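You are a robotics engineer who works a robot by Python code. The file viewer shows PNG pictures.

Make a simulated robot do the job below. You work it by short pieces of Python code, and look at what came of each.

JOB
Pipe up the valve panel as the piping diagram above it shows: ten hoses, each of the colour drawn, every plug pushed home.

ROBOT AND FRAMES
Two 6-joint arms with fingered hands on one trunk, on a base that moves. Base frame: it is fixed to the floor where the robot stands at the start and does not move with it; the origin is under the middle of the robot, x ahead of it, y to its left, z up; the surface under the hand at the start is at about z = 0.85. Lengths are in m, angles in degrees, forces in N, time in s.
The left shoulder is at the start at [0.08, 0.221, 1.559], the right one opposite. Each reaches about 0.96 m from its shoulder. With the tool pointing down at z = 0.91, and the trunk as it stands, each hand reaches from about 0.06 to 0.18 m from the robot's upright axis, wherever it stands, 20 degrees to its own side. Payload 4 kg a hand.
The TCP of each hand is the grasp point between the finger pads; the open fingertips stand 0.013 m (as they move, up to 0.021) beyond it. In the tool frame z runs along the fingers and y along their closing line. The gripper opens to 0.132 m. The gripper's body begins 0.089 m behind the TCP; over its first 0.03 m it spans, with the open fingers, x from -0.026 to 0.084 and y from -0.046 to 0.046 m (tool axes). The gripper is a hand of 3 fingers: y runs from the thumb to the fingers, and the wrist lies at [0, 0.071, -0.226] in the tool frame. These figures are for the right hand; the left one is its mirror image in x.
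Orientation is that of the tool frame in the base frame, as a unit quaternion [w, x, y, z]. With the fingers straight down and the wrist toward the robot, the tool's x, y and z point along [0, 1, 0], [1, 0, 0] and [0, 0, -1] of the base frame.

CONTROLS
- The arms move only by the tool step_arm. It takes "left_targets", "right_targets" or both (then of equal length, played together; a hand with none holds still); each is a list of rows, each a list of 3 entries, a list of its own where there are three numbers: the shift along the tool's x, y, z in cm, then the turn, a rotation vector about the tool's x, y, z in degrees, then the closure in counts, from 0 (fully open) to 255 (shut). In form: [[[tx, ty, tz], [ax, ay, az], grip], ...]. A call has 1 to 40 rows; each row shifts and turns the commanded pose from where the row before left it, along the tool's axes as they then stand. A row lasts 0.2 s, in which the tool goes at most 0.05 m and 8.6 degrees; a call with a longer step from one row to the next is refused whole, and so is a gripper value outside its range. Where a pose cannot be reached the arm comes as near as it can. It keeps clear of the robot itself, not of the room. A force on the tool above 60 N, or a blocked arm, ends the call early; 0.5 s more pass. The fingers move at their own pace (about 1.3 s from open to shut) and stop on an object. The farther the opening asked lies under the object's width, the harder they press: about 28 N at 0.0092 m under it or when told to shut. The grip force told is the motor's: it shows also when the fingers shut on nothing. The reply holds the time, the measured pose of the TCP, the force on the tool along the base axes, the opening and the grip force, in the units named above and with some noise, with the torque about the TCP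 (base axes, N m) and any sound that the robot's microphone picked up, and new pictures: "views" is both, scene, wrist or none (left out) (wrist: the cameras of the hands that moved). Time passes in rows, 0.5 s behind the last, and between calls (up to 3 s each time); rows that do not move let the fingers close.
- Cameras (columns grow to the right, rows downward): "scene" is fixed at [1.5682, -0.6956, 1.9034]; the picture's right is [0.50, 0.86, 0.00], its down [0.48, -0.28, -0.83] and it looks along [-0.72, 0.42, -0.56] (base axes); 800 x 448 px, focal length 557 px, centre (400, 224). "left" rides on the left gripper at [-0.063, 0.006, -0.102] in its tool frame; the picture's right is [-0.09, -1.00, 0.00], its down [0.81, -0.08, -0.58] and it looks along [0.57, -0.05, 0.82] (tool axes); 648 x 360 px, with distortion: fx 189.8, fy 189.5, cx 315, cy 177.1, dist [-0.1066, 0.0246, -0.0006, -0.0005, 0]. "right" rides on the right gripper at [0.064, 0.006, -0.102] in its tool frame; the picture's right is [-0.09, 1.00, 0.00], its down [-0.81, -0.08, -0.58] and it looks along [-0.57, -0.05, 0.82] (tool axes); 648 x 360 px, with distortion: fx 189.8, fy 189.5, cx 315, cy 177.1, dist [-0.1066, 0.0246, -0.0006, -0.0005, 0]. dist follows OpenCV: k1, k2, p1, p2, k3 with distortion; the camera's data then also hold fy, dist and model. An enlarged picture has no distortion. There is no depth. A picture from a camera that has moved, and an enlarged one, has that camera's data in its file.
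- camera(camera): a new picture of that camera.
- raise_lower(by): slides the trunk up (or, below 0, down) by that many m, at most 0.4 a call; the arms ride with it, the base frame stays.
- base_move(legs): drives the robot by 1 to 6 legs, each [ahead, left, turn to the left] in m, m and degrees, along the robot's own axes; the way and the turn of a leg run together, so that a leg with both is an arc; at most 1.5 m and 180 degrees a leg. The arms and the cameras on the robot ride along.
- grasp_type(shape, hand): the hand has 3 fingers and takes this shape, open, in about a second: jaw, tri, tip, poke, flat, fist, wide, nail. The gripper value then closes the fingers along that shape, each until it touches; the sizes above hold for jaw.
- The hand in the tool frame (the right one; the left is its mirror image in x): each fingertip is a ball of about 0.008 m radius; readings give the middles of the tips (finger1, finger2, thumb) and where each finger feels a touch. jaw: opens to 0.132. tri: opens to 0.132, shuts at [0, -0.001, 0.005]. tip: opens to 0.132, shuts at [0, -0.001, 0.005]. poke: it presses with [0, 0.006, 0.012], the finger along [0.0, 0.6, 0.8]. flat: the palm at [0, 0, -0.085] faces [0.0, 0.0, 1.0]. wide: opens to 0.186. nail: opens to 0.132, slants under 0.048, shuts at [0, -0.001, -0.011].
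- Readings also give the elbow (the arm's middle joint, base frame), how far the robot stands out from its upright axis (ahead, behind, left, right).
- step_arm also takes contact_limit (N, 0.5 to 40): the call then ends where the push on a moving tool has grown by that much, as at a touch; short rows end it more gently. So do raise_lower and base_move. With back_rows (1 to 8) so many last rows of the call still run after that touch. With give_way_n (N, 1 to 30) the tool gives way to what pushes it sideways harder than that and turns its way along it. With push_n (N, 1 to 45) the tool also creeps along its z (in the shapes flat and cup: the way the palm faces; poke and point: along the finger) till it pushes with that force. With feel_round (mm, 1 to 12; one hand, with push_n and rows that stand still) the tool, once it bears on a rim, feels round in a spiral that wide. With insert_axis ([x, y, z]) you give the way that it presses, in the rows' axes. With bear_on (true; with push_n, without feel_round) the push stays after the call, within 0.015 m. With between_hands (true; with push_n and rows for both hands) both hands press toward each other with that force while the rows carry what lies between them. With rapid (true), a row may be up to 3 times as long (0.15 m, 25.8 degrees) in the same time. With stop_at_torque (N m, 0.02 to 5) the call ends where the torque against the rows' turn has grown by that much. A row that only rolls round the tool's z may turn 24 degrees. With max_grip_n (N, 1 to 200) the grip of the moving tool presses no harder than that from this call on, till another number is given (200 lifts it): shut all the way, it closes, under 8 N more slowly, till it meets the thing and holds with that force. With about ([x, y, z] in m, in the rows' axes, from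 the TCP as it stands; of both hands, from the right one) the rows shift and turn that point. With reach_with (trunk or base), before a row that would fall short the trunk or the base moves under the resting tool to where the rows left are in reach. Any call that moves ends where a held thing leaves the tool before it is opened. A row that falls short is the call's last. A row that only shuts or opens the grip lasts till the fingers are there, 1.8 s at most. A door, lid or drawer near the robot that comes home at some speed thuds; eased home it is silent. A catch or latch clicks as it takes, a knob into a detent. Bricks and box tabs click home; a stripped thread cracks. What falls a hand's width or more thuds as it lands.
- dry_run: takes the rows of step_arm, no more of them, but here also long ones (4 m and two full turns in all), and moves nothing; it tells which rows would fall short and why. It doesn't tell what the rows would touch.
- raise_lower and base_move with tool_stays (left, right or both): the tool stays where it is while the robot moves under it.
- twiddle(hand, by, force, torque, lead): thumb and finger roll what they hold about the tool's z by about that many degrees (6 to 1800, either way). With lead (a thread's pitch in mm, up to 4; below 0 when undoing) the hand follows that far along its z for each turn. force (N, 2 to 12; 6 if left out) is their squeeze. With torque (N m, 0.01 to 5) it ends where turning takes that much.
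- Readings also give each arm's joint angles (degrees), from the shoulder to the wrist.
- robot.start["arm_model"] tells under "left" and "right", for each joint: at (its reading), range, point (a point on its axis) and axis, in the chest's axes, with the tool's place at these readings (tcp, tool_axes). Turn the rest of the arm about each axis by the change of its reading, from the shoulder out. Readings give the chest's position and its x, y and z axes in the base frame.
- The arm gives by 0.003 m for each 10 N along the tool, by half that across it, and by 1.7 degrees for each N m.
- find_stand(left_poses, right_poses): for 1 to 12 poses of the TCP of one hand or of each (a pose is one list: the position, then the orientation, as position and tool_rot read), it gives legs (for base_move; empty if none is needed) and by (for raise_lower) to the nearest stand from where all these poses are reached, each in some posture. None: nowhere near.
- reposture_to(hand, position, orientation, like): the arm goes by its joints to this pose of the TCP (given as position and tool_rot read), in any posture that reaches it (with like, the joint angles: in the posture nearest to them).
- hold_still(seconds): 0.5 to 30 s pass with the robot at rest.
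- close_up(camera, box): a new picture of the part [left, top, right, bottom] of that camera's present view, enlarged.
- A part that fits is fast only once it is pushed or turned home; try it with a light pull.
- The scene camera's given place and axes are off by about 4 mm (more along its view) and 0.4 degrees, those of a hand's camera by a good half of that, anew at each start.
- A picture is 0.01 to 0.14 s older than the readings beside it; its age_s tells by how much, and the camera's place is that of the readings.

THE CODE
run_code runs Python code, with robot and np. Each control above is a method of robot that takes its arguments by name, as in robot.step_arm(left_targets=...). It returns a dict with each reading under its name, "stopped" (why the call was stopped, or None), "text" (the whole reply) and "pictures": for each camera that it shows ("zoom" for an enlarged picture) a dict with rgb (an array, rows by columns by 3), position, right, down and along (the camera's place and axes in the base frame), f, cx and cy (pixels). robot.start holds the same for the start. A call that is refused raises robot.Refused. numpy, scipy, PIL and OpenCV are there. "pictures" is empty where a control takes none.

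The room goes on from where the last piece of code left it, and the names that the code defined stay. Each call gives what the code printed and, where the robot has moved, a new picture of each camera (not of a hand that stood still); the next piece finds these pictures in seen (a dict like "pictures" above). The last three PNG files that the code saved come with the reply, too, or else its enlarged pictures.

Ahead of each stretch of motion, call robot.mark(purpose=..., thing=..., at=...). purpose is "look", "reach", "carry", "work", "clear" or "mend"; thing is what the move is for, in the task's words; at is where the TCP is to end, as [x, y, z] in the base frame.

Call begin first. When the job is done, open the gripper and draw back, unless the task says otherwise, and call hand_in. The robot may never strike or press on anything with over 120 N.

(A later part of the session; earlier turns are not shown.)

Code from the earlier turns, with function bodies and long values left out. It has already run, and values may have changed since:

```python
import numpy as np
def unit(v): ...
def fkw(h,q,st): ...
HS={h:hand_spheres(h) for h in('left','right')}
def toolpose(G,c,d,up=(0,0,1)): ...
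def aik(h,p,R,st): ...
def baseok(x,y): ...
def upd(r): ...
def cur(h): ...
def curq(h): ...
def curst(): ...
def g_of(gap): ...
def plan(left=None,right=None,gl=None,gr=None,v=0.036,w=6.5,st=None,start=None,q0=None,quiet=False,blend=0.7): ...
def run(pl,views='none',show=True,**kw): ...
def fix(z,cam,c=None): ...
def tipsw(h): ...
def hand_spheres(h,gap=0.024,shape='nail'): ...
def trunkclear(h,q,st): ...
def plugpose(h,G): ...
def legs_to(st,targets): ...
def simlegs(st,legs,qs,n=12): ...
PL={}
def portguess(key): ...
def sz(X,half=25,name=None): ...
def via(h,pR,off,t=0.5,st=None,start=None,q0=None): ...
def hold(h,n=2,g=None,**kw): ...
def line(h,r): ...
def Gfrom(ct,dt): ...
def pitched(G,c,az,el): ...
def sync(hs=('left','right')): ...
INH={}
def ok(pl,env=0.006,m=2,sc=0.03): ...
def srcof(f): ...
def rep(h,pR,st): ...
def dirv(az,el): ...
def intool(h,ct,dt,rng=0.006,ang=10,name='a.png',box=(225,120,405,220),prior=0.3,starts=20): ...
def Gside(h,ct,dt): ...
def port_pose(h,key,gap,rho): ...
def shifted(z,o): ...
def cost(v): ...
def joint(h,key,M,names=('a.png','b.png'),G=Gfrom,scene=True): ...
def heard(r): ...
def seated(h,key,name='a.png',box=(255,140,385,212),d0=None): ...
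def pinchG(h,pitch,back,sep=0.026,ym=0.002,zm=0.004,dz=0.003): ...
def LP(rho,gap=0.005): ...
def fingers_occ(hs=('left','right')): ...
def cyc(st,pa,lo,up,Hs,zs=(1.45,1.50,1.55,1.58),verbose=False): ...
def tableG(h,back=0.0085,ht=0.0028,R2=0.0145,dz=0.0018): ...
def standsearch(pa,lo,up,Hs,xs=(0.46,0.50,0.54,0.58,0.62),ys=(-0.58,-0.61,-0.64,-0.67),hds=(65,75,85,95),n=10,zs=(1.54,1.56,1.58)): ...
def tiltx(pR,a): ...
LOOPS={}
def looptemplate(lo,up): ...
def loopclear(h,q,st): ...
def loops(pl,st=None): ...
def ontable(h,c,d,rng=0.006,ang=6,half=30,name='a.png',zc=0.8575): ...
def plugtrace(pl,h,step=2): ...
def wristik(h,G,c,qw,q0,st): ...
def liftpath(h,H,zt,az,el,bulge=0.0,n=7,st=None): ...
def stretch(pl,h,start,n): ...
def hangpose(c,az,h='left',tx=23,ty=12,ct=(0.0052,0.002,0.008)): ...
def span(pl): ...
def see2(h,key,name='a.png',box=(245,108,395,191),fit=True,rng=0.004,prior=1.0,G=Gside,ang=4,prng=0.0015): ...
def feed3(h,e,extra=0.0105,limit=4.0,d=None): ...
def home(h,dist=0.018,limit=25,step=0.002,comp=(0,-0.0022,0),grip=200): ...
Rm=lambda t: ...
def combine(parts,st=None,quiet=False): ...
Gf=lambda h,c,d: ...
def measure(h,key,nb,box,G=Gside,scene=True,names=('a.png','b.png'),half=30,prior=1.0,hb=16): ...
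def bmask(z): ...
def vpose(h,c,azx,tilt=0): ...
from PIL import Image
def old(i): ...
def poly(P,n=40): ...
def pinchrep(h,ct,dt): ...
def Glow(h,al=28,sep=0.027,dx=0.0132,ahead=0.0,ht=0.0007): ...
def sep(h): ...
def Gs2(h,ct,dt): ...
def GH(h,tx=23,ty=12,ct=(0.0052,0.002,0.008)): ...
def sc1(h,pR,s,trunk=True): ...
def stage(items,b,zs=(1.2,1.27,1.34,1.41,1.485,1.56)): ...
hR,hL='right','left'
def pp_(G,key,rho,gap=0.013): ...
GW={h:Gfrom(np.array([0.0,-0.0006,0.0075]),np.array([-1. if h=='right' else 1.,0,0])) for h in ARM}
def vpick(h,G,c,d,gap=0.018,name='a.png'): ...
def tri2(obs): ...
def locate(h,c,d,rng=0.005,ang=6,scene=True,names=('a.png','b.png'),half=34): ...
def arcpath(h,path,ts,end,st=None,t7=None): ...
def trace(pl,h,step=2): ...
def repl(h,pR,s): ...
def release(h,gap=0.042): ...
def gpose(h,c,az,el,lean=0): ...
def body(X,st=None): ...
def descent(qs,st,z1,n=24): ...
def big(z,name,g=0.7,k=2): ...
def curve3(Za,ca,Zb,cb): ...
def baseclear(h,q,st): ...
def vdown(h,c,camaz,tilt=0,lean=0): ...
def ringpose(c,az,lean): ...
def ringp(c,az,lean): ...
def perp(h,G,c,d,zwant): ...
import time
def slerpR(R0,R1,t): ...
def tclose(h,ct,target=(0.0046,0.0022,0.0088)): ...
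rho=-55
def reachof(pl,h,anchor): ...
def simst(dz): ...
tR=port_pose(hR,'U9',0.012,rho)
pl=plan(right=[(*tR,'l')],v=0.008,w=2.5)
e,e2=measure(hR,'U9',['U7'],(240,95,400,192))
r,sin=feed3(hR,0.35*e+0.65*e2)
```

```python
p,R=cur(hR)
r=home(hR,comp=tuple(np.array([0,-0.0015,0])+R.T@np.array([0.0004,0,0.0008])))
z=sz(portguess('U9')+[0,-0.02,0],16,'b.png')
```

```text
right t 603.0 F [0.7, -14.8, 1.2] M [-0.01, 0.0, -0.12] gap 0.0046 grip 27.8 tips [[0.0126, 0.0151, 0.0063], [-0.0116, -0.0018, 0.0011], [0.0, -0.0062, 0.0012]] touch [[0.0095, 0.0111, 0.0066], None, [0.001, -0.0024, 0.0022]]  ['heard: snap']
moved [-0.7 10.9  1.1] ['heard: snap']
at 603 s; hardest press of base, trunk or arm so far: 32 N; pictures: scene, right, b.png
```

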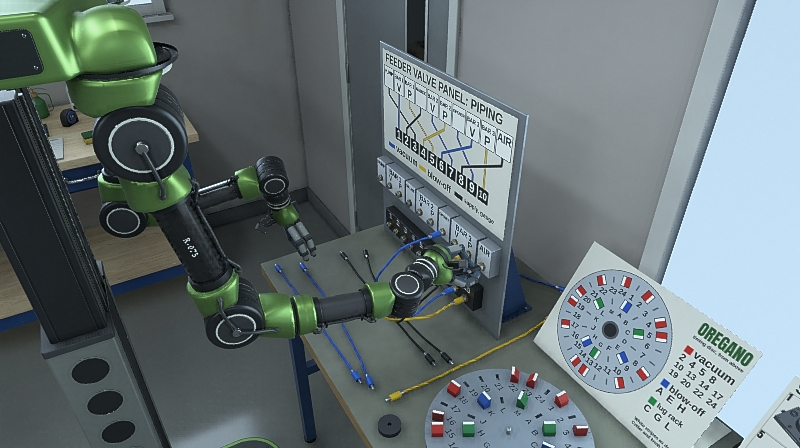

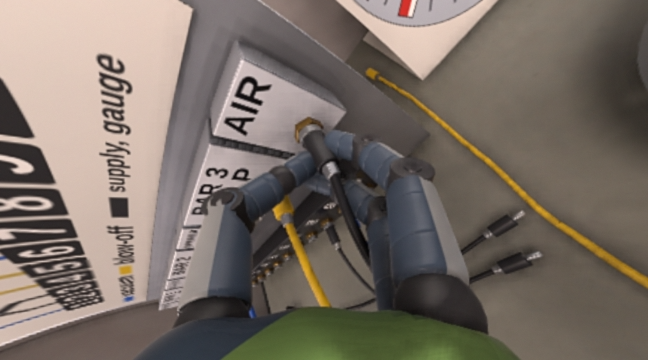

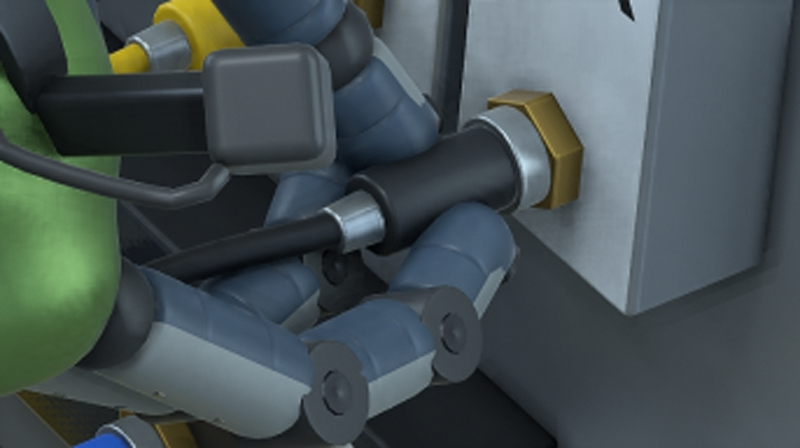

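```python
GI=Gside(hR,(0.0045,0.0033,0.007),unit((0.27,-0.31,0.91)))
HS[hL]=hand_spheres(hL,0.018,'jaw')
ZS=(1.30,1.35,1.40,1.45,1.50,1.54,1.58)
def tasks_for(H,picks,lows,ups,xe):
    Tk={}
    for k in picks: Tk['pick'+k]=[(hL,[toolpose(GW[hL],*PL[k])])]
    Tk['hang']=[(hL,[pitched(GW[hL],(*H,1.3705),az,el)[:2] for az in(70,90,110) for el in(65,80)]),(hR,[hangpose((*H,0.88),az,hR) for az in(70,85,100)])]
    for k in lows: Tk[k]=[(hR,[pp_(GI,k,r_) for r_ in(50,62)]),(hL,[pitched(GW[hL],(portguess(k)[0]+0.02,-0.21,zz),az,65)[:2] for az in(50,80) for zz in(1.2,1.26)])]
    for k in ups: Tk[k]=[(hR,[pp_(GI,k,r_) for r_ in(-60,-40,50,65)])]
    Tk['edge']=[(hR,[toolpose(GH(hR),(xe,-0.447,0.765),dirv(272,-62),(0,-1,0.6))])]
    return Tk
def scan(Tk,xs,ys,hds,top=8):
    res=[]
    for x in xs:
      for y in ys:
        if not baseok(x,y): continue
        for hd in hds:
            tab={k:[min(max(sc1(h,pR,(x,y,hd,z)) for pR in alts) for h,alts in Tk[k]) for z in ZS] for k in Tk}
            res.append((round(min(max(v) for v in tab.values()),1),(round(float(x),2),y,hd),{k:(int(max(v)),[ZS[i] for i in range(len(ZS)) if v[i]>=min(8,max(v))][::1]) for k,v in tab.items()}))
    for t in sorted(res,key=lambda t:-t[0])[:top]: print(t[0],t[1],{k:(v[0],v[1][0],v[1][-1]) for k,v in t[2].items()})
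t0=time.time(); Tk=tasks_for((0.45,-0.27),['b1a','b2a'],['L6','L5'],['U4','U7'],0.55)
scan(Tk,(0.42,0.48,0.54,0.60),(-0.72,-0.77,-0.82),(75,88,100)); print(time.time()-t0)
```

```text
4.0 (0.42, -0.82, 100) {'pickb1a': (10, 1.58, 1.58), 'pickb2a': (4, 1.5, 1.5), 'hang': (20, 1.35, 1.58), 'L6': (25, 1.3, 1.4), 'L5': (19, 1.3, 1.45), 'U4': (41, 1.3, 1.58), 'U7': (32, 1.3, 1.58), 'edge': (25, 1.4, 1.58)}
3.6 (0.42, -0.77, 100) {'pickb1a': (3, 1.58, 1.58), 'pickb2a': (3, 1.54, 1.54), 'hang': (14, 1.35, 1.58), 'L6': (18, 1.3, 1.4), 'L5': (15, 1.3, 1.5), 'U4': (37, 1.3, 1.58), 'U7': (29, 1.3, 1.58), 'edge': (16, 1.4, 1.58)}
3.6 (0.42, -0.82, 88) {'pickb1a': (3, 1.58, 1.58), 'pickb2a': (3, 1.54, 1.54), 'hang': (12, 1.5, 1.58), 'L6': (16, 1.3, 1.4), 'L5': (13, 1.3, 1.4), 'U4': (44, 1.3, 1.58), 'U7': (36, 1.3, 1.58), 'edge': (36, 1.4, 1.58)}
3.5 (0.6, -0.82, 100) {'pickb1a': (10, 1.58, 1.58), 'pickb2a': (3, 1.5, 1.5), 'hang': (12, 1.54, 1.58), 'L6': (16, 1.3, 1.4), 'L5': (11, 1.3, 1.4), 'U4': (49, 1.3, 1.5), 'U7': (42, 1.3, 1.58), 'edge': (24, 1.5, 1.58)}
3.3 (0.54, -0.77, 100) {'pickb1a': (3, 1.58, 1.58), 'pickb2a': (7, 1.58, 1.58), 'hang': (7, 1.54, 1.54), 'L6': (18, 1.3, 1.5), 'L5': (14, 1.3, 1.45), 'U4': (45, 1.3, 1.58), 'U7': (34, 1.3, 1.58), 'edge': (24, 1.5, 1.58)}
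3.2 (0.6, -0.77, 100) {'pickb1a': (5, 1.58, 1.58), 'pickb2a': (3, 1.54, 1.54), 'hang': (5, 1.58, 1.58), 'L6': (12, 1.4, 1.45), 'L5': (7, 1.45, 1.45), 'U4': (50, 1.3, 1.54), 'U7': (39, 1.3, 1.58), 'edge': (29, 1.5, 1.58)}
3.0 (0.48, -0.82, 88) {'pickb1a': (3, 1.58, 1.58), 'pickb2a': (4, 1.58, 1.58), 'hang': (10, 1.35, 1.4), 'L6': (14, 1.3, 1.4), 'L5': (15, 1.3, 1.4), 'U4': (44, 1.3, 1.54), 'U7': (39, 1.3, 1.58), 'edge': (31, 1.45, 1.58)}
2.8 (0.48, -0.77, 100) {'pickb1a': (2, 1.58, 1.58), 'pickb2a': (7, 1.58, 1.58), 'hang': (8, 1.4, 1.4), 'L6': (15, 1.3, 1.5), 'L5': (17, 1.3, 1.5), 'U4': (41, 1.3, 1.58), 'U7': (30, 1.3, 1.58), 'edge': (20, 1.45, 1.58)}
3.4759483337402344
at 603 s; hardest press of base, trunk or arm so far: 32 N; pictures: none, as the robot has not moved
```

```python
ZS=(1.36,1.40,1.44,1.48,1.51,1.53,1.55,1.565,1.58)
scan(Tk,(0.44,0.48,0.52,0.56),(-0.775,-0.79,-0.805),(96,101,106,111),top=7)
```

```text
8.8 (0.56, -0.805, 101) {'pickb1a': (9, 1.58, 1.58), 'pickb2a': (8, 1.53, 1.53), 'hang': (11, 1.4, 1.58), 'L6': (20, 1.36, 1.48), 'L5': (16, 1.36, 1.44), 'U4': (45, 1.36, 1.565), 'U7': (36, 1.36, 1.58), 'edge': (31, 1.48, 1.58)}
7.9 (0.52, -0.805, 101) {'pickb1a': (7, 1.58, 1.58), 'pickb2a': (7, 1.53, 1.53), 'hang': (11, 1.4, 1.58), 'L6': (18, 1.36, 1.48), 'L5': (19, 1.36, 1.48), 'U4': (44, 1.36, 1.58), 'U7': (33, 1.36, 1.58), 'edge': (29, 1.48, 1.58)}
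7.6 (0.48, -0.805, 101) {'pickb1a': (7, 1.58, 1.58), 'pickb2a': (8, 1.53, 1.53), 'hang': (10, 1.36, 1.58), 'L6': (17, 1.36, 1.48), 'L5': (19, 1.36, 1.48), 'U4': (43, 1.36, 1.58), 'U7': (32, 1.36, 1.58), 'edge': (25, 1.44, 1.58)}
7.3 (0.44, -0.805, 101) {'pickb1a': (8, 1.58, 1.58), 'pickb2a': (7, 1.53, 1.53), 'hang': (16, 1.36, 1.58), 'L6': (18, 1.36, 1.51), 'L5': (17, 1.36, 1.48), 'U4': (40, 1.36, 1.58), 'U7': (32, 1.36, 1.58), 'edge': (22, 1.44, 1.58)}
6.6 (0.44, -0.775, 106) {'pickb1a': (6, 1.58, 1.58), 'pickb2a': (6, 1.53, 1.53), 'hang': (15, 1.36, 1.58), 'L6': (20, 1.36, 1.44), 'L5': (18, 1.36, 1.53), 'U4': (35, 1.36, 1.58), 'U7': (27, 1.36, 1.58), 'edge': (14, 1.44, 1.58)}
6.6 (0.44, -0.775, 111) {'pickb1a': (10, 1.58, 1.58), 'pickb2a': (6, 1.51, 1.51), 'hang': (17, 1.4, 1.58), 'L6': (20, 1.36, 1.44), 'L5': (18, 1.36, 1.53), 'U4': (35, 1.36, 1.58), 'U7': (29, 1.36, 1.58), 'edge': (10, 1.4, 1.58)}
6.5 (0.52, -0.79, 106) {'pickb1a': (8, 1.58, 1.58), 'pickb2a': (6, 1.53, 1.53), 'hang': (11, 1.4, 1.58), 'L6': (20, 1.36, 1.51), 'L5': (20, 1.36, 1.51), 'U4': (42, 1.36, 1.58), 'U7': (32, 1.36, 1.58), 'edge': (22, 1.48, 1.58)}
at 603 s; hardest press of base, trunk or arm so far: 32 N; pictures: none, as the robot has not moved
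```

```python
robot.mark(purpose='clear',thing='black hose plug in AIR',at=[0.77,-0.38,0.97])
r=release(hR,0.038); sync(); st=curst(); p,R=cur(hR); xs=R[:,0]; print(xs)
SB=(0.46,-0.80,101,st[3]); HS[hL]=hand_spheres(hL,0.022,'jaw')
LOOPS['L7']=looptemplate('L7','U9')
gpb=toolpose(GW[hL],*PL['b1a']); preL=tiltx((gpb[0]+[0,0,0.055],gpb[1]),-6); print(rep(hL,gpb,SB),rep(hL,preL,SB))
qL=aik(hL,*preL,SB)[0]; wl=fkw(hL,qL,st)[:2]
wR=hangpose((0.60,-0.40,0.93),100,hR); print(rep(hR,wR,SB)); qR=aik(hR,*wR,SB)[0]; wr=fkw(hR,qR,st)[:2]; print(wl[0],wr[0])
w2=(p+0.065*xs+[0,-0.10,0.01],R,'l'); q2=aik(hR,w2[0],R,st)[0]
plR=plan(right=[(p+0.035*xs+[0,-0.018,0],R,'l'),w2,via(hR,wr,(-0.02,-0.05,0.03),0.5,q0=q2),(*wr,'j')],v=0.042,w=8.2,blend=1.2); loops(plR)
print([np.round(p_,2).tolist() for p_,_ in plR['poses'][hR][::3]])
plL=plan(left=[(*wl,'j')],gl=g_of(0.022),v=0.03,w=6); pl=combine({hR:(plR,0),hL:(plL,max(0,plR['n']-plL['n']))}); loops(pl)
legs=legs_to(st,[SB[:3]]); print(legs); simlegs(st,legs,{hL:qL,hR:qR})
```

```text
right t 604.1 F [0.5, -0.8, -0.3] M [0.01, -0.03, -0.03] gap 0.0389 grip 0.1 tips [[0.0122, 0.0261, 0.0045], [-0.0117, 0.0276, 0.0065], [0.0006, -0.0286, 0.0039]] touch None  []
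[0.7707 0.3474 0.5342]
[-13, 23, 46, 3, -109, 5] m5/J4 env 0.014 table tr 0.20 [-13, 14, 70, 3, -118, 6] m-3/J4 env 0.068 table tr 0.15
[-8, -27, 112, -33, -70, -68] m34/J2 env 0.084 table tr 0.04
[ 0.4232 -0.2255  0.92  ] [ 0.7576 -0.3548  0.9388]
right 33 rows {'margin': (30.7, 18, 'J2'), 'env': (0.023, 0, 14, 'U9'), 'trunk': 0.01, 'jump': 7} end [ -8. -27. 112. -33. -70. -68.]
arm-arm (0.201, 20)
right loops (0.007, 'L7', 2, 38) row 0 [7, 16, 39, 53, 57, 50, 45, 44, 43, 43, 43, 41, 40, 41, 45, 50, 55, 58, 58, 55, 53, 53, 55, 61, 64, 65, 70, 78, 88, 99, 112, 122, 125]
[[0.76, -0.03, 1.08], [0.8, -0.1, 1.11], [0.78, -0.13, 1.1], [0.76, -0.15, 1.09], [0.74, -0.18, 1.08], [0.72, -0.21, 1.08], [0.7, -0.23, 1.06], [0.7, -0.25, 1.03], [0.7, -0.28, 1.0], [0.72, -0.31, 0.97], [0.75, -0.34, 0.94]]
left 16 rows {'margin': (-3.5, 15, 'J4'), 'env': (0.068, 15, 14, 'table'), 'trunk': 0.037, 'jump': 5} end [ -13.   14.   70.    3. -118.    6.]
arm-arm (0.236, 15)
33 rows, arm-arm (0.193, 26)
right loops (0.007, 'L7', 2, 38) row 0 [7, 16, 39, 53, 57, 50, 45, 44, 43, 43, 43, 41, 40, 41, 45, 50, 55, 58, 58, 55, 53, 53, 55, 61, 64, 65, 70, 78, 88, 99, 112, 122, 125]
left loops (0.125, 'L8', 26, 27) row 32 [208, 208, 208, 208, 208, 208, 208, 208, 208, 208, 208, 208, 208, 208, 208, 208, 208, 202, 195, 186, 180, 172, 166, 163, 161, 159, 159, 158, 154, 143, 134, 127, 125]
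[[-0.0779, 0.0763, 12.63]]
end [  0.46   -0.8   101.003] {'left': (0.068, 0, 11, 14, 'table'), 'right': (0.084, 0, 11, 14, 'table'), 'base': (0.157, 0, 0, 'leg1')}
at 604 s; hardest press of base, trunk or arm so far: 32 N; pictures: scene, right
```

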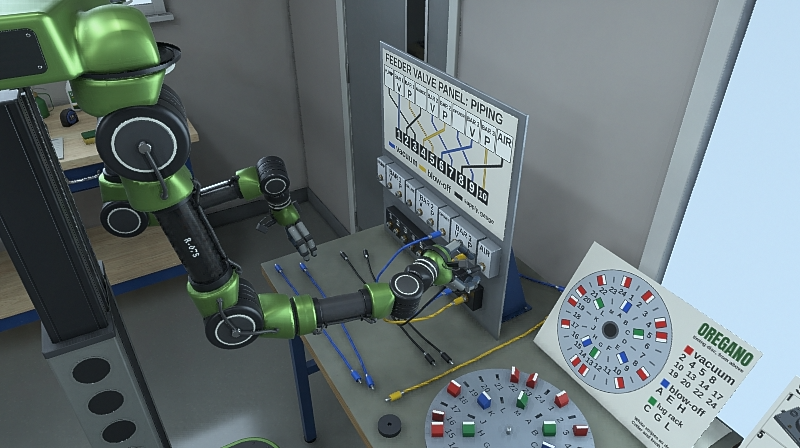

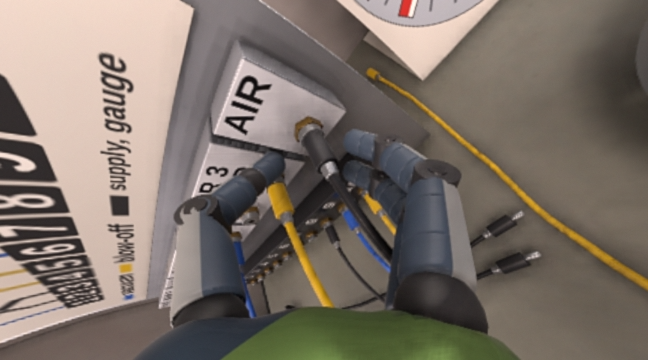

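```python
preL=tiltx((gpb[0]+[0,0,0.045],gpb[1]),-13); print(rep(hL,preL,SB)); qL=aik(hL,*preL,SB)[0]; wl=fkw(hL,qL,st)[:2]
w2=(p+0.07*xs+[0,-0.11,0.02],R,'l'); q2=aik(hR,w2[0],R,st)[0]
plR=plan(right=[(p+0.035*xs+[0,-0.018,0],R,'l'),w2,via(hR,wr,(-0.025,-0.06,0.055),0.55,q0=q2),(*wr,'j')],v=0.042,w=8.2,blend=1.2); loops(plR)
print([np.round(p_,2).tolist() for p_,_ in plR['poses'][hR][::3]]); print([int(1e3*trunkclear(hR,q,st)) for q in plR['QQ'][hR]])
plL=plan(left=[(*wl,'j')],gl=g_of(0.022),v=0.03,w=6); pl=combine({hR:(plR,0),hL:(plL,max(0,plR['n']-plL['n']))})
print(robot.dry_run(right_targets=pl['rows'][hR])['text'][:200])
```

```text
[-14, 10, 76, 3, -112, 6] m2/J4 env 0.056 table tr 0.12
right 34 rows {'margin': (24.0, 19, 'J2'), 'env': (0.023, 0, 14, 'U9'), 'trunk': 0.009, 'jump': 7} end [ -8. -27. 112. -33. -70. -68.]
arm-arm (0.204, 20)
right loops (0.007, 'L7', 2, 38) row 0 [7, 16, 41, 60, 68, 68, 64, 61, 61, 61, 61, 60, 60, 61, 63, 68, 74, 80, 86, 88, 86, 81, 76, 74, 75, 79, 77, 78, 83, 91, 101, 113, 122, 125]
[[0.76, -0.03, 1.08], [0.8, -0.1, 1.13], [0.79, -0.13, 1.12], [0.77, -0.15, 1.11], [0.74, -0.18, 1.1], [0.72, -0.21, 1.1], [0.71, -0.24, 1.09], [0.7, -0.26, 1.07], [0.7, -0.28, 1.03], [0.71, -0.3, 0.99], [0.74, -0.33, 0.96], [0.76, -0.35, 0.94]]
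[111, 98, 76, 55, 41, 33, 26, 20, 15, 12, 9, 8, 9, 10, 11, 13, 15, 17, 20, 22, 24, 25, 27, 28, 29, 30, 31, 33, 34, 35, 36, 37, 38, 39]
left 15 rows {'margin': (3.0, 14, 'J4'), 'env': (0.056, 14, 14, 'table'), 'trunk': 0.037, 'jump': 6} end [ -14.   10.   76.    3. -112.    6.]
arm-arm (0.244, 14)
34 rows, arm-arm (0.197, 27)
every row is in reach
right fingertips at the last pose, as now bent (base frame): [[0.73, -0.365, 0.935], [0.73, -0.342, 0.944], [0.784, -0.352, 0.93]]
at 604 s; hardest press of base, trunk or arm so far: 32 N; pictures: scene
```

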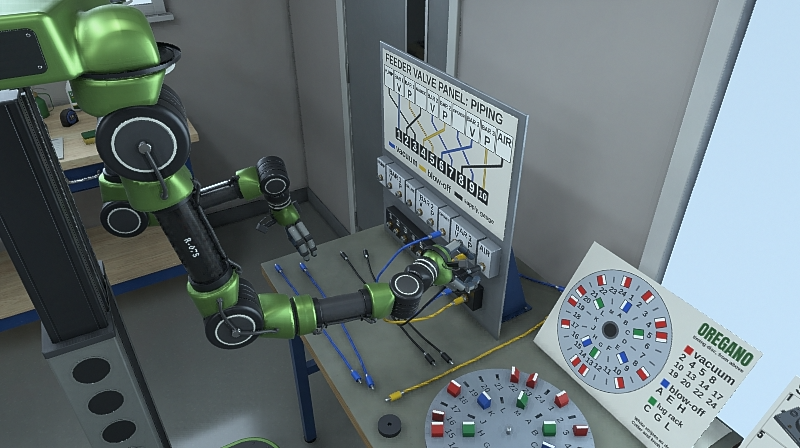

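```python
def part(pl,a,b_=None,hands=None):
    return dict(rows={h:pl['rows'][h][a:b_] for h in (hands or pl['rows'])})
r=run(part(pl,0,4,[hR]),show=False); line(hR,r)
z=sz((0.70,-0.12,1.02),50,'b.png')
```

```text
right t 605.5 F [0.3, -0.6, 0.3] M [0.02, 0.01, 0.01] gap 0.0386 grip 0.0 tips [[0.0122, 0.0261, 0.0045], [-0.0117, 0.0276, 0.0065], [0.0006, -0.0286, 0.0039]] touch None  []
at 606 s; hardest press of base, trunk or arm so far: 32 N; pictures: scene, right, b.png
```

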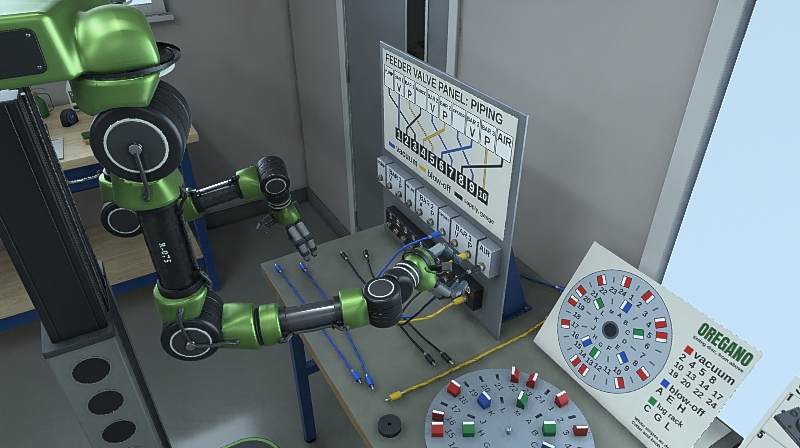

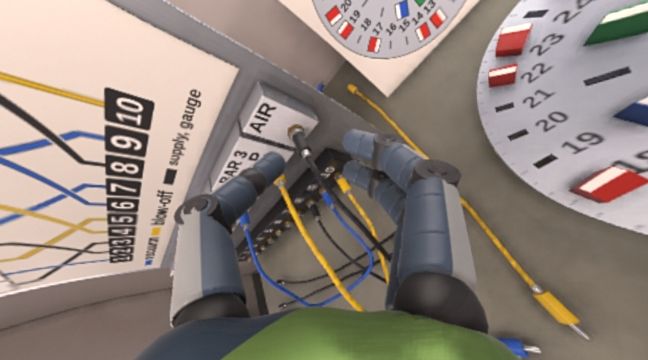

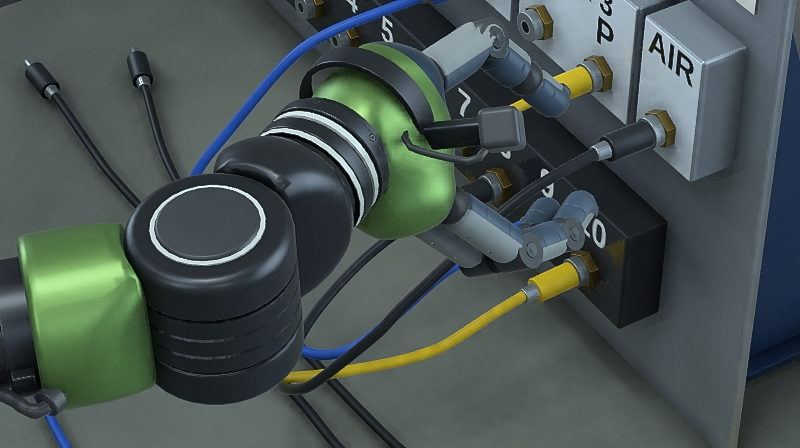

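```python
robot.mark(purpose='reach',thing='blue hose nearest the edge, near plug',at=gpb[0].tolist())
r=run(part(pl,4),show=False); line(hR,r); line(hL,r); sync()
legs=legs_to(curst(),[SB[:3]]); r=upd(robot.base_move(legs=legs)); print(r['stopped']); sync(); print(curst(),cur(hL)[0],cur(hR)[0])
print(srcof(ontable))
```

```text
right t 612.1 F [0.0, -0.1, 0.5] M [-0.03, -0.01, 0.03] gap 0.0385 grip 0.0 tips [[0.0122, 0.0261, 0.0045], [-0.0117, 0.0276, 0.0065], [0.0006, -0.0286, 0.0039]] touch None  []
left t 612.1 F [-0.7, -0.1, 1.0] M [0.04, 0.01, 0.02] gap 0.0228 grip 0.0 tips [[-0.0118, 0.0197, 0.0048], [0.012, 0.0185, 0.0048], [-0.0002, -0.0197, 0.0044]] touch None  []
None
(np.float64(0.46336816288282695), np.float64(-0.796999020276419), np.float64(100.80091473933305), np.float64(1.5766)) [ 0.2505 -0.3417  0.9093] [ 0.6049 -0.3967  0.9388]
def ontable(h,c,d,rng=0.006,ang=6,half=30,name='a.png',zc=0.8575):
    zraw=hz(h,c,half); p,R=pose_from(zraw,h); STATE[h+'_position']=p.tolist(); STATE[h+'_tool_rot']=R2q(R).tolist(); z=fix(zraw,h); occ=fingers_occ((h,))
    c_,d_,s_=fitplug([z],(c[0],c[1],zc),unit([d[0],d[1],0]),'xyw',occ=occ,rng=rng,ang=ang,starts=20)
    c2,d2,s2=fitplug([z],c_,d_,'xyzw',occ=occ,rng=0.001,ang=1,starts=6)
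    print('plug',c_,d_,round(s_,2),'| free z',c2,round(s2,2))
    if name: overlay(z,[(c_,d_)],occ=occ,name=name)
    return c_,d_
at 614 s; hardest press of base, trunk or arm so far: 32 N; pictures: scene, right, left
```

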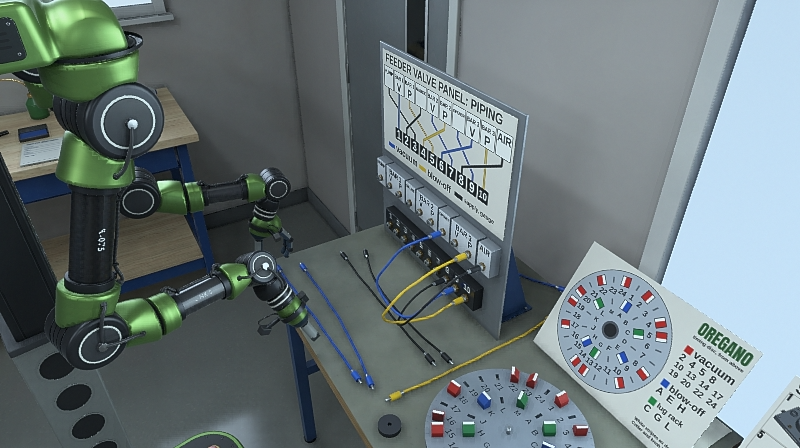

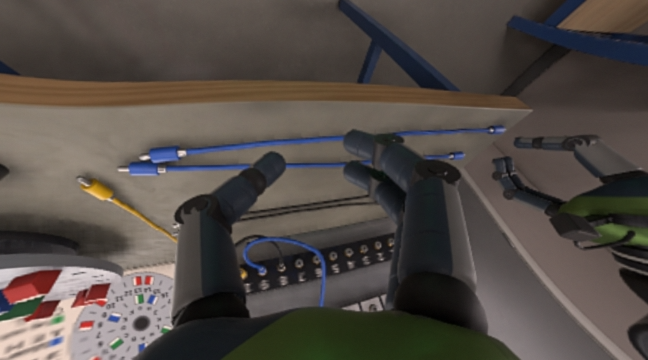

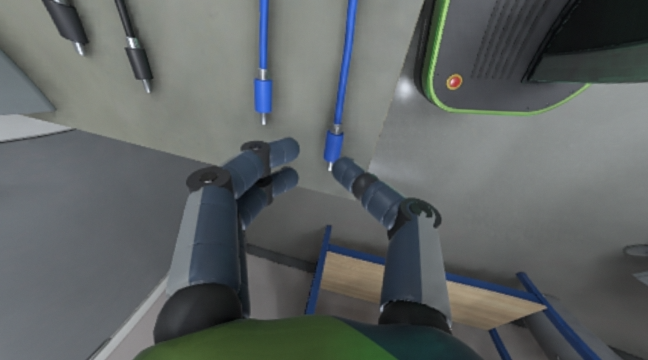

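```python
for k in('b2a','k2a','k3a'):
    try: PL[k]=ontable(hL,*PL[k],half=24,name=None,rng=0.008,ang=10)
    except Exception as ex: print(k,ex)
c2,d2=ontable(hL,*PL['b1a'],half=30,name='a.png',rng=0.008,ang=10); PL['b1a']=(c2,d2)
ZS1=sz((0.66,-0.11,0.99),52,'b.png')
ZR1=robot.close_up(camera=hR,box=[200,215,380,316])['pictures']['zoom']; Image.fromarray((255*(ZR1['rgb']/255.)**0.7).astype(np.uint8)).save('c.png')
```

```text
plug [ 0.278  -0.2812  0.8575] [-0.9999 -0.0141  0.    ] 0.47 | free z [ 0.2771 -0.2785  0.8524] 0.48
plug [ 0.2885 -0.1522  0.8575] [-1.     -0.0081  0.    ] 0.34 | free z [ 0.2884 -0.1498  0.8557] 0.33
plug [ 0.312  -0.0892  0.8575] [-0.9505  0.3106  0.    ] 0.36 | free z [ 0.312  -0.0896  0.8577] 0.37
plug [ 0.246  -0.3473  0.8575] [-0.9992 -0.0402  0.    ] 0.59 | free z [ 0.245  -0.3472  0.8556] 0.61
at 614 s; hardest press of base, trunk or arm so far: 32 N; pictures: a.png, b.png, c.png
```

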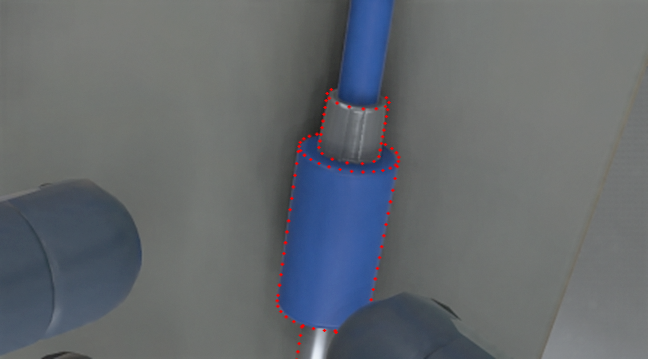

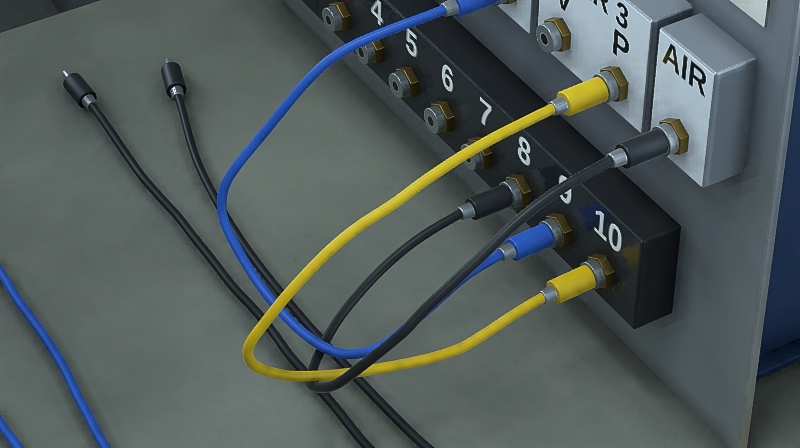

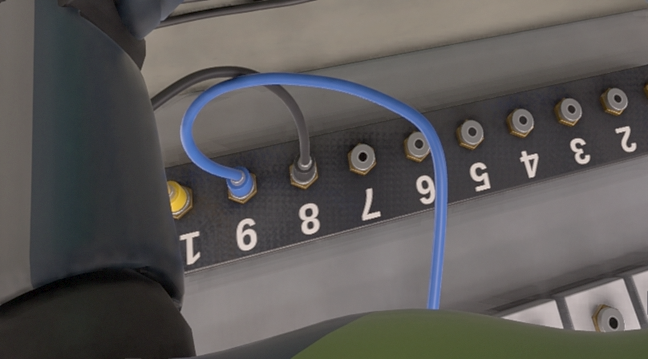

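```python
Zs=fix(ZS1,'scene'); Zr=fix(ZR1,hR)
cv=curve3(Zr,[(205,165),(187,135),(200,100),(240,82),(285,79),(340,88),(390,103),(425,125),(441,170),(440,230),(434,305)],Zs,[(505,255),(470,285),(430,320),(390,345),(350,354),(310,335),(270,295),(240,250),(223,205),(238,165),(280,105),(330,57),(390,28),(440,12)])
print(np.round(cv,3))
cv2=curve3(Zr,[(303,140),(290,105),(262,82),(225,72),(190,80),(160,98)],Zs,[(460,215),(420,240),(370,285),(335,325),(315,365),(313,385),(335,385),(380,345),(440,290),(500,235)]); print(np.round(cv2,3))
```

```text
[[ 0.679 -0.077  0.93   0.   ]
 [ 0.684 -0.117  0.92   0.   ]
 [ 0.672 -0.151  0.912  0.   ]
 [ 0.651 -0.157  0.908  0.   ]
 [ 0.628 -0.165  0.913  0.   ]
 [ 0.601 -0.172  0.925  0.   ]
 [ 0.577 -0.174  0.938  0.   ]
 [ 0.562 -0.173  0.952  0.   ]
 [ 0.557 -0.162  0.973  0.   ]
 [ 0.561 -0.148  0.998  0.   ]
 [ 0.549 -0.025  1.034  0.   ]]
[[ 0.618 -0.06   0.924  0.   ]
 [ 0.625 -0.104  0.911  0.   ]
 [ 0.64  -0.14   0.905  0.   ]
 [ 0.658 -0.163  0.903  0.   ]
 [ 0.674 -0.176  0.908  0.   ]
 [ 0.689 -0.167  0.912  0.   ]]
at 614 s; hardest press of base, trunk or arm so far: 32 N; pictures: none, as the robot has not moved
```

```python
LOOPS['L8']=poly([(0.665,-0.005,0.934),(0.667,-0.04,0.934)]+[tuple(c[:3]) for c in cv[:-1]]+[(0.578,-0.10,1.05),(0.595,-0.04,1.074),(0.595,-0.005,1.074)],70)
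LOOPS['L7']=poly([(0.621,-0.005,0.934)]+[tuple(c[:3]) for c in cv2[:-1]]+[(0.715,-0.19,0.93),(0.745,-0.16,0.99),(0.76,-0.10,1.05),(0.763,-0.04,1.074),(0.763,-0.005,1.074)],70)
gp=toolpose(GW[hL],c2,d2); st=curst(); print(rep(hL,gp,st),rep(hL,(gp[0]+[0,0,0.012],gp[1]),st))
pl=plan(left=[(*tiltx((gp[0]+[0,0,0.02],gp[1]),-3),'l')],gl=g_of(0.02),v=0.015,w=4); ok(pl,m=1)
r=run(pl,show=False); sync((hL,))
c3,d3=ontable(hL,c2,d2,half=34,name='b.png',rng=0.003,ang=4)
```

```text
[-12, 22, 48, 3, -110, 4] m5/J4 env 0.014 table tr 0.19 [-12, 21, 52, 3, -113, 4] m2/J4 env 0.026 table tr 0.19
left 5 rows {'margin': (1.5, 4, 'J4'), 'env': (0.034, 4, 14, 'table'), 'trunk': 0.127, 'jump': 5} end [ -12.   17.   59.    2. -114.    4.]
arm-arm (0.235, 0)
plug [ 0.2477 -0.3451  0.8575] [-0.9993 -0.0386  0.    ] 0.58 | free z [ 0.246  -0.3451  0.8543] 0.66
Traceback (most recent call last):
  File "code344", line 6, in <module>
    c3,d3=ontable(hL,c2,d2,half=34,name='b.png',rng=0.003,ang=4)
          ~~~~~~~^^^^^^^^^^^^^^^^^^^^^^^^^^^^^^^^^^^^^^^^^^^^^^^
  File "code154", line 6, in ontable
    if name: overlay(z,[(c_,d_)],occ=occ,name=name)
             ~~~~~~~^^^^^^^^^^^^^^^^^^^^^^^^^^^^^^^
  File "code11", line 8, in drawpts
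    if np.isfinite(u) and abs(u)<5000 and abs(v)<5000: cv2.circle(im,(int(round(u*16)),int(round(v*16))),int(rad*16),c,-1,cv2.LINE_AA,4)
                                                       ^^^^^^^^^^
AttributeError: 'numpy.ndarray' object has no attribute 'circle'
at 616 s; hardest press of base, trunk or arm so far: 32 N; pictures: scene, left, 1302_zoom.png
```

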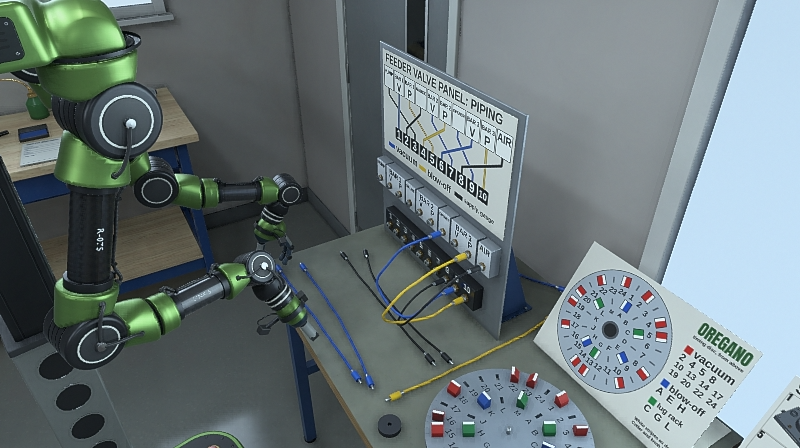

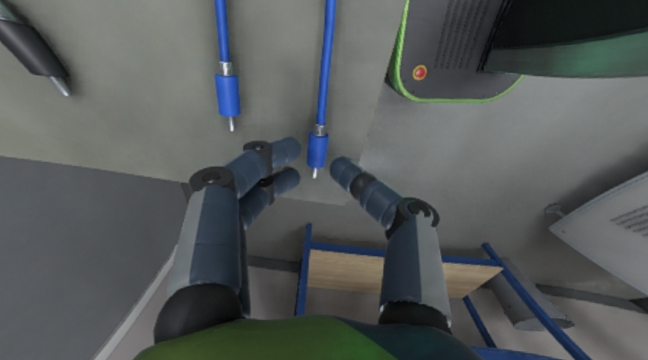

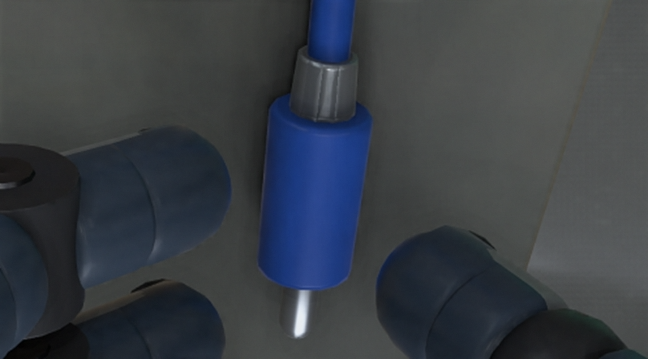

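```python
import cv2
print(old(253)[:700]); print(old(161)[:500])
c3=np.array([0.2472,-0.3451,0.8575]); d3=unit([-0.9993,-0.0386,0]); PL['b1a']=(c3,d3)
ct,dt,_=vpick(hL,GW[hL],c3,d3); pinchrep(hL,ct,dt)
```

```text
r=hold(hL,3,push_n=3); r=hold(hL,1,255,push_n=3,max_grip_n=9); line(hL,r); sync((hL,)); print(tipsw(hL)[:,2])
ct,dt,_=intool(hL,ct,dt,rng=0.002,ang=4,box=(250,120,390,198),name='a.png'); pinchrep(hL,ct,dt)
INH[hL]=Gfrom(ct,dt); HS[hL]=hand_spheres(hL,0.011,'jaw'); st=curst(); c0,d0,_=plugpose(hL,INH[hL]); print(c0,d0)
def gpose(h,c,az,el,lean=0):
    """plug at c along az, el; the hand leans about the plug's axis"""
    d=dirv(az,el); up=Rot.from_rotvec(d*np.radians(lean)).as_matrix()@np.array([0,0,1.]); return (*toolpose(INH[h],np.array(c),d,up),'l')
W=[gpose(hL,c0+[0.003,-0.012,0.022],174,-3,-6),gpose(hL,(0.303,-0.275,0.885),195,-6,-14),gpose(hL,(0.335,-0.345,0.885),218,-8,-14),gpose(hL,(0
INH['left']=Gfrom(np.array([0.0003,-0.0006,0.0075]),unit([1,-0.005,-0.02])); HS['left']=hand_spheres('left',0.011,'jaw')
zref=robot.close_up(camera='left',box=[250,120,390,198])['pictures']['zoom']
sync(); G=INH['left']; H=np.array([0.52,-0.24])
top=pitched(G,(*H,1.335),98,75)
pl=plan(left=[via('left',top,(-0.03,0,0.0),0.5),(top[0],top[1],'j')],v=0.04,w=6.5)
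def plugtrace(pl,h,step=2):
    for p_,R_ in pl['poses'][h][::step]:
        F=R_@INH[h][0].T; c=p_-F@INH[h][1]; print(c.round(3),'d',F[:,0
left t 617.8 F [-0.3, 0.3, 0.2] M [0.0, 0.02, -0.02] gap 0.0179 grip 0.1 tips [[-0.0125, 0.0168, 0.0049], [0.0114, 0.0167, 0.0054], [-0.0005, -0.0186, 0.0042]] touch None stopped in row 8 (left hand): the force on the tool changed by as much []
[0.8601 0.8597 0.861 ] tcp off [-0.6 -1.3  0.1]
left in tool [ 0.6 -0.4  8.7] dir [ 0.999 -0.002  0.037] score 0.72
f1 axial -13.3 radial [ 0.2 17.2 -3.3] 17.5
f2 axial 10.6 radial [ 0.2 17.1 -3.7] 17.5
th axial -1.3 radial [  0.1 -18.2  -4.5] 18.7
at 618 s; hardest press of base, trunk or arm so far: 32 N; pictures: scene, left, a.png
```

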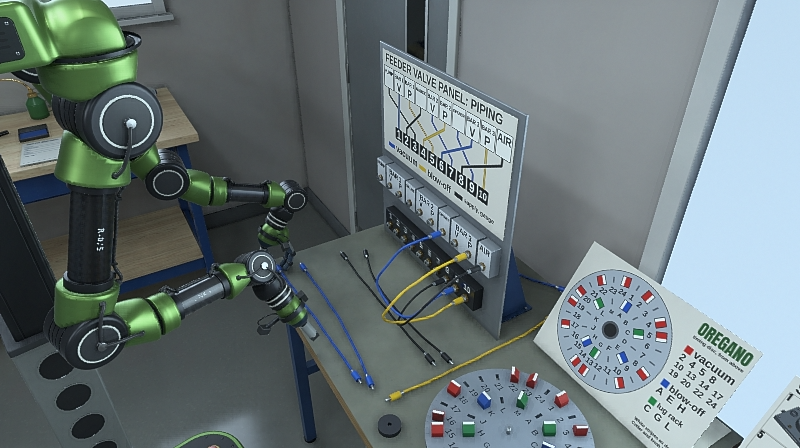

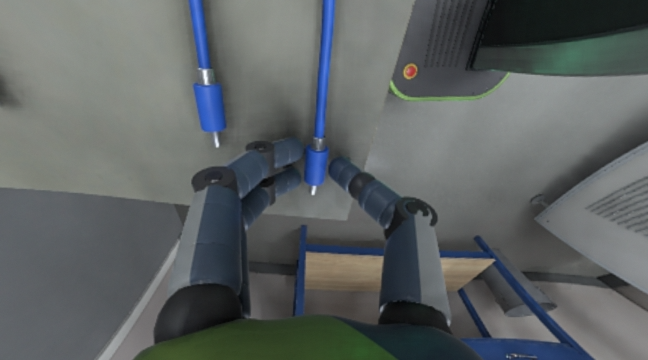

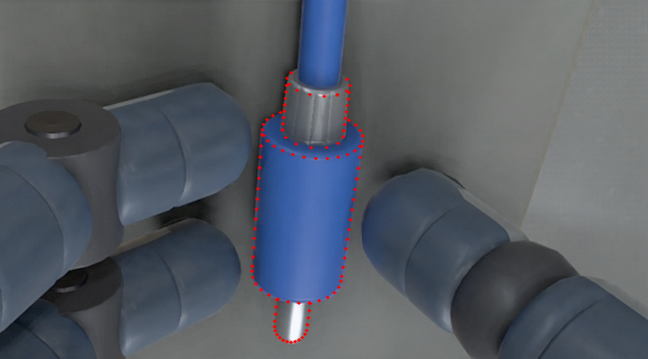

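```python
def vclose(h,ct,dt):
    r=hold(h,3,push_n=3); r=hold(h,1,255,push_n=3,max_grip_n=9); line(h,r); sync((h,)); print(tipsw(h)[:,2])
    c_,d_,_=intool(h,ct,dt,rng=0.002,ang=4,box=(250,120,390,198),name='a.png'); pinchrep(h,c_,d_)
    sg=1 if h=='left' else -1
    INH[h]=Gfrom(c_-np.array([sg*0.0008,0,0.0014]),d_); HS[h]=hand_spheres(h,0.011,'jaw'); return c_,d_
ct,dt=vclose(hL,ct,dt); st=curst(); c0,d0,_=plugpose(hL,INH[hL]); print(c0,d0)
for H in((0.42,-0.27),(0.46,-0.27),(0.46,-0.29)):
    for az,el in((80,75),(100,75),(120,75),(140,75),(120,88)): print(H,az,el,rep(hL,pitched(INH[hL],(*H,1.37),az,el),st))
    print('   R',[rep(hR,hangpose((*H,0.88),az,hR),st) for az in(85,100)])
```

```text
left t 619.5 F [-0.7, -0.9, 2.6] M [0.0, -0.01, 0.03] gap 0.01 grip 9.1 tips [[-0.0119, 0.0133, 0.0044], [0.0117, 0.0121, 0.0056], [-0.0002, -0.0138, 0.0044]] touch [[-0.0126, 0.0079, 0.0082], [0.0108, 0.0086, 0.0077], [-0.0001, -0.0073, 0.0055]]  []
[0.8605 0.8594 0.8607]
left in tool [ 0.7 -0.5  8.8] dir [0.999 0.005 0.035] score 0.64
f1 axial -12.7 radial [ 0.1 13.8 -3.9] 14.4
f2 axial 10.9 radial [ 0.1 12.5 -3.6] 13.0
th axial -1.1 radial [  0.2 -13.3  -4.4] 14.0
[ 0.2466 -0.3462  0.8576] [-0.9989 -0.0309 -0.0339]
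(0.42, -0.27) 80 75 [-51, 5, 130, -70, -85, -56] m16/J2 env 0.318 panel tr 0.06
(0.42, -0.27) 100 75 [-58, 15, 117, -87, -102, -49] m12/J4 env 0.314 panel tr 0.08
(0.42, -0.27) 120 75 [-59, 25, 101, -99, -119, -44] m-3/J4 env 0.310 panel tr 0.11
(0.42, -0.27) 140 75 [-56, 36, 81, -105, -135, -38] m-20/J4 env 0.301 panel tr 0.15
(0.42, -0.27) 120 88 [-59, 22, 97, -104, -115, -31] m0/J4 env 0.312 panel tr 0.10
   R ['[-29, 9, 70, -35, -86, -35] m29/J4 env 0.034 table tr 0.10', '[-27, 6, 74, -36, -77, -49] m38/J4 env 0.034 table tr 0.09']
(0.46, -0.27) 80 75 [-56, 9, 126, -73, -87, -54] m21/J2 env 0.318 panel tr 0.06
(0.46, -0.27) 100 75 [-61, 18, 111, -89, -105, -47] m10/J4 env 0.314 panel tr 0.08
(0.46, -0.27) 120 75 [-61, 29, 94, -99, -122, -41] m-6/J4 env 0.310 panel tr 0.11
(0.46, -0.27) 140 75 [-59, 41, 73, -102, -139, -33] m-23/J4 env 0.301 panel tr 0.15
(0.46, -0.27) 120 88 [-62, 26, 90, -105, -118, -29] m-2/J4 env 0.312 panel tr 0.10
   R ['[-24, 4, 75, -35, -84, -39] m30/J4 env 0.034 table tr 0.09', '[-22, 2, 78, -36, -74, -53] m40/J4 env 0.034 table tr 0.08']
(0.46, -0.29) 80 75 [-59, 7, 128, -75, -89, -54] m19/J2 env 0.338 panel tr 0.05
(0.46, -0.29) 100 75 [-63, 17, 114, -91, -106, -48] m8/J4 env 0.334 panel tr 0.07
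(0.46, -0.29) 120 75 [-63, 28, 97, -101, -123, -43] m-7/J4 env 0.329 panel tr 0.10
(0.46, -0.29) 140 75 [-60, 39, 77, -105, -139, -36] m-24/J4 env 0.321 panel tr 0.14
(0.46, -0.29) 120 88 [-64, 24, 93, -106, -119, -31] m-4/J4 env 0.332 panel tr 0.09
   R ['[-26, 2, 78, -35, -86, -38] m29/J4 env 0.034 table tr 0.07', '[-24, -1, 81, -36, -76, -52] m39/J4 env 0.034 table tr 0.06']
at 619 s; hardest press of base, trunk or arm so far: 32 N; pictures: scene, left, a.png
```

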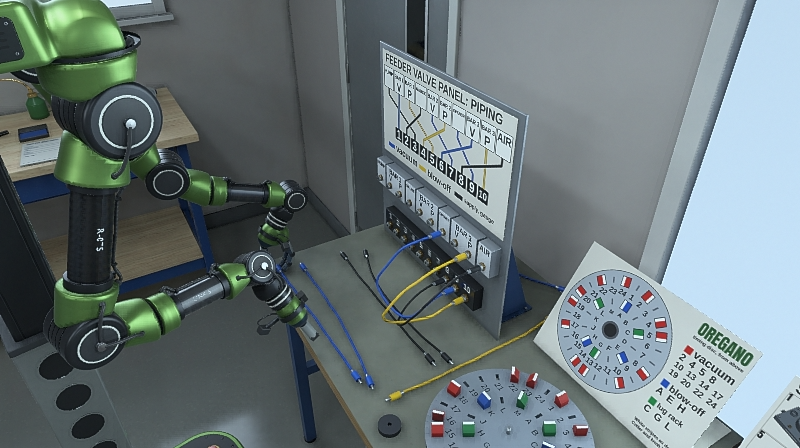

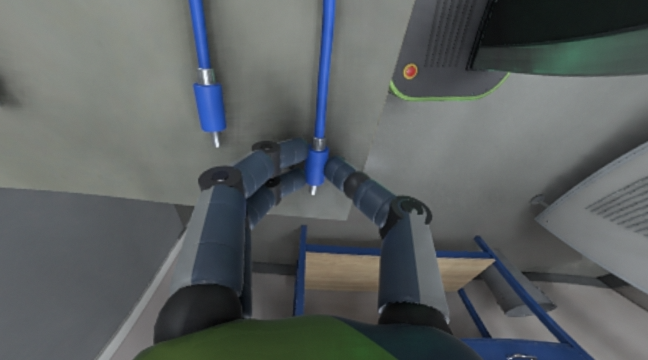

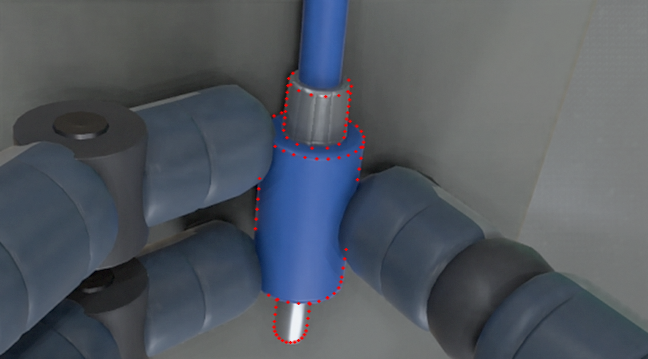

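```python
def lift2(h,H,zt,az,el,st=None,zs=(0.03,0.08,0.15,0.24,0.34,0.43),xs=(0.02,0.1,0.25,0.48,0.74,0.93),t5=(0.15,0.38,0.62,0.82,0.95,1.0),t7=(0.0,0.02,0.1,0.3,0.6,0.88),b6=(3,6,8,7,4,1),bulge=0.012):
    st=st or curst(); G=INH[h]; top=pitched(G,(*H,zt),az,el); q0=curq(h); q1=aik(h,top[0],top[1],st)[0]; c0=plugpose(h,G)[0]; W=[]; q=q0
    for z_,x_,a,b_,b6_ in zip(zs,xs,t5,t7,b6):
        t=z_/(zt-c0[2]); qw=np.array([q0[3]+(q1[3]-q0[3])*a,q0[4]+(q1[4]-q0[4])*t+b6_,q0[5]+(q1[5]-q0[5])*b_])
        c=np.r_[c0[:2]+(np.array(H)-c0[:2])*x_,c0[2]+z_]+[0,bulge*np.sin(np.pi*t),0]
        q,pR=wristik(h,G,c,qw,q,st); W.append((*pR,'l'))
    return W+[top]
H=(0.46,-0.32)
pl=plan(left=lift2(hL,H,1.345,82,78),v=0.036,w=7.5,blend=1.2); trace(pl,hL,2)
```

```text
left 23 rows {'margin': (4.8, 1, 'J4'), 'env': (0.016, 0, 7, 'table'), 'trunk': 0.04, 'jump': 9} end [-63.   1. 127. -81. -91. -45.]
arm-arm (0.059, 14)
0 [ 0.247 -0.346  0.86 ] d [-1.   -0.02 -0.02] hose side [-1.   -0.02  0.02] [-13, 21, 50, 2, -110, 4]
2 [ 0.249 -0.344  0.877] d [-0.99  0.08  0.09] hose side [-0.99  0.07  0.12] [-17, 12, 67, -5, -109, 4]
4 [ 0.255 -0.342  0.9  ] d [-0.95  0.19  0.24] hose side [-0.95  0.17  0.27] [-23, 5, 79, -14, -106, 3]
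6 [ 0.265 -0.339  0.928] d [-0.86  0.29  0.41] hose side [-0.86  0.27  0.44] [-30, 0, 87, -25, -103, 3]
8 [ 0.279 -0.335  0.962] d [-0.74  0.36  0.57] hose side [-0.73  0.34  0.59] [-37, -4, 92, -36, -100, 2]
10 [ 0.299 -0.33   1.004] d [-0.58  0.4   0.71] hose side [-0.57  0.37  0.73] [-43, -7, 97, -47, -97, -1]
12 [ 0.327 -0.325  1.058] d [-0.39  0.4   0.83] hose side [-0.39  0.37  0.85] [-49, -9, 102, -58, -96, -6]
14 [ 0.361 -0.321  1.118] d [-0.21  0.36  0.91] hose side [-0.21  0.33  0.92] [-54, -9, 108, -68, -94, -14]
16 [ 0.395 -0.318  1.181] d [-0.08  0.32  0.94] hose side [-0.08  0.29  0.95] [-57, -8, 113, -75, -93, -23]
18 [ 0.426 -0.317  1.245] d [0.01 0.28 0.96] hose side [-0.    0.25  0.97] [-60, -5, 119, -79, -93, -33]
20 [ 0.451 -0.319  1.311] d [0.04 0.23 0.97] hose side [0.03 0.2  0.98] [-63, -1, 124, -81, -92, -41]
22 [ 0.46  -0.32   1.345] d [0.03 0.21 0.98] hose side [0.02 0.17 0.98] [-63, 1, 127, -81, -91, -45]
22 [ 0.46  -0.32   1.345] d [0.03 0.21 0.98] hose side [0.02 0.17 0.98] [-63, 1, 127, -81, -91, -45]
at 619 s; hardest press of base, trunk or arm so far: 32 N; pictures: none, as the robot has not moved
```

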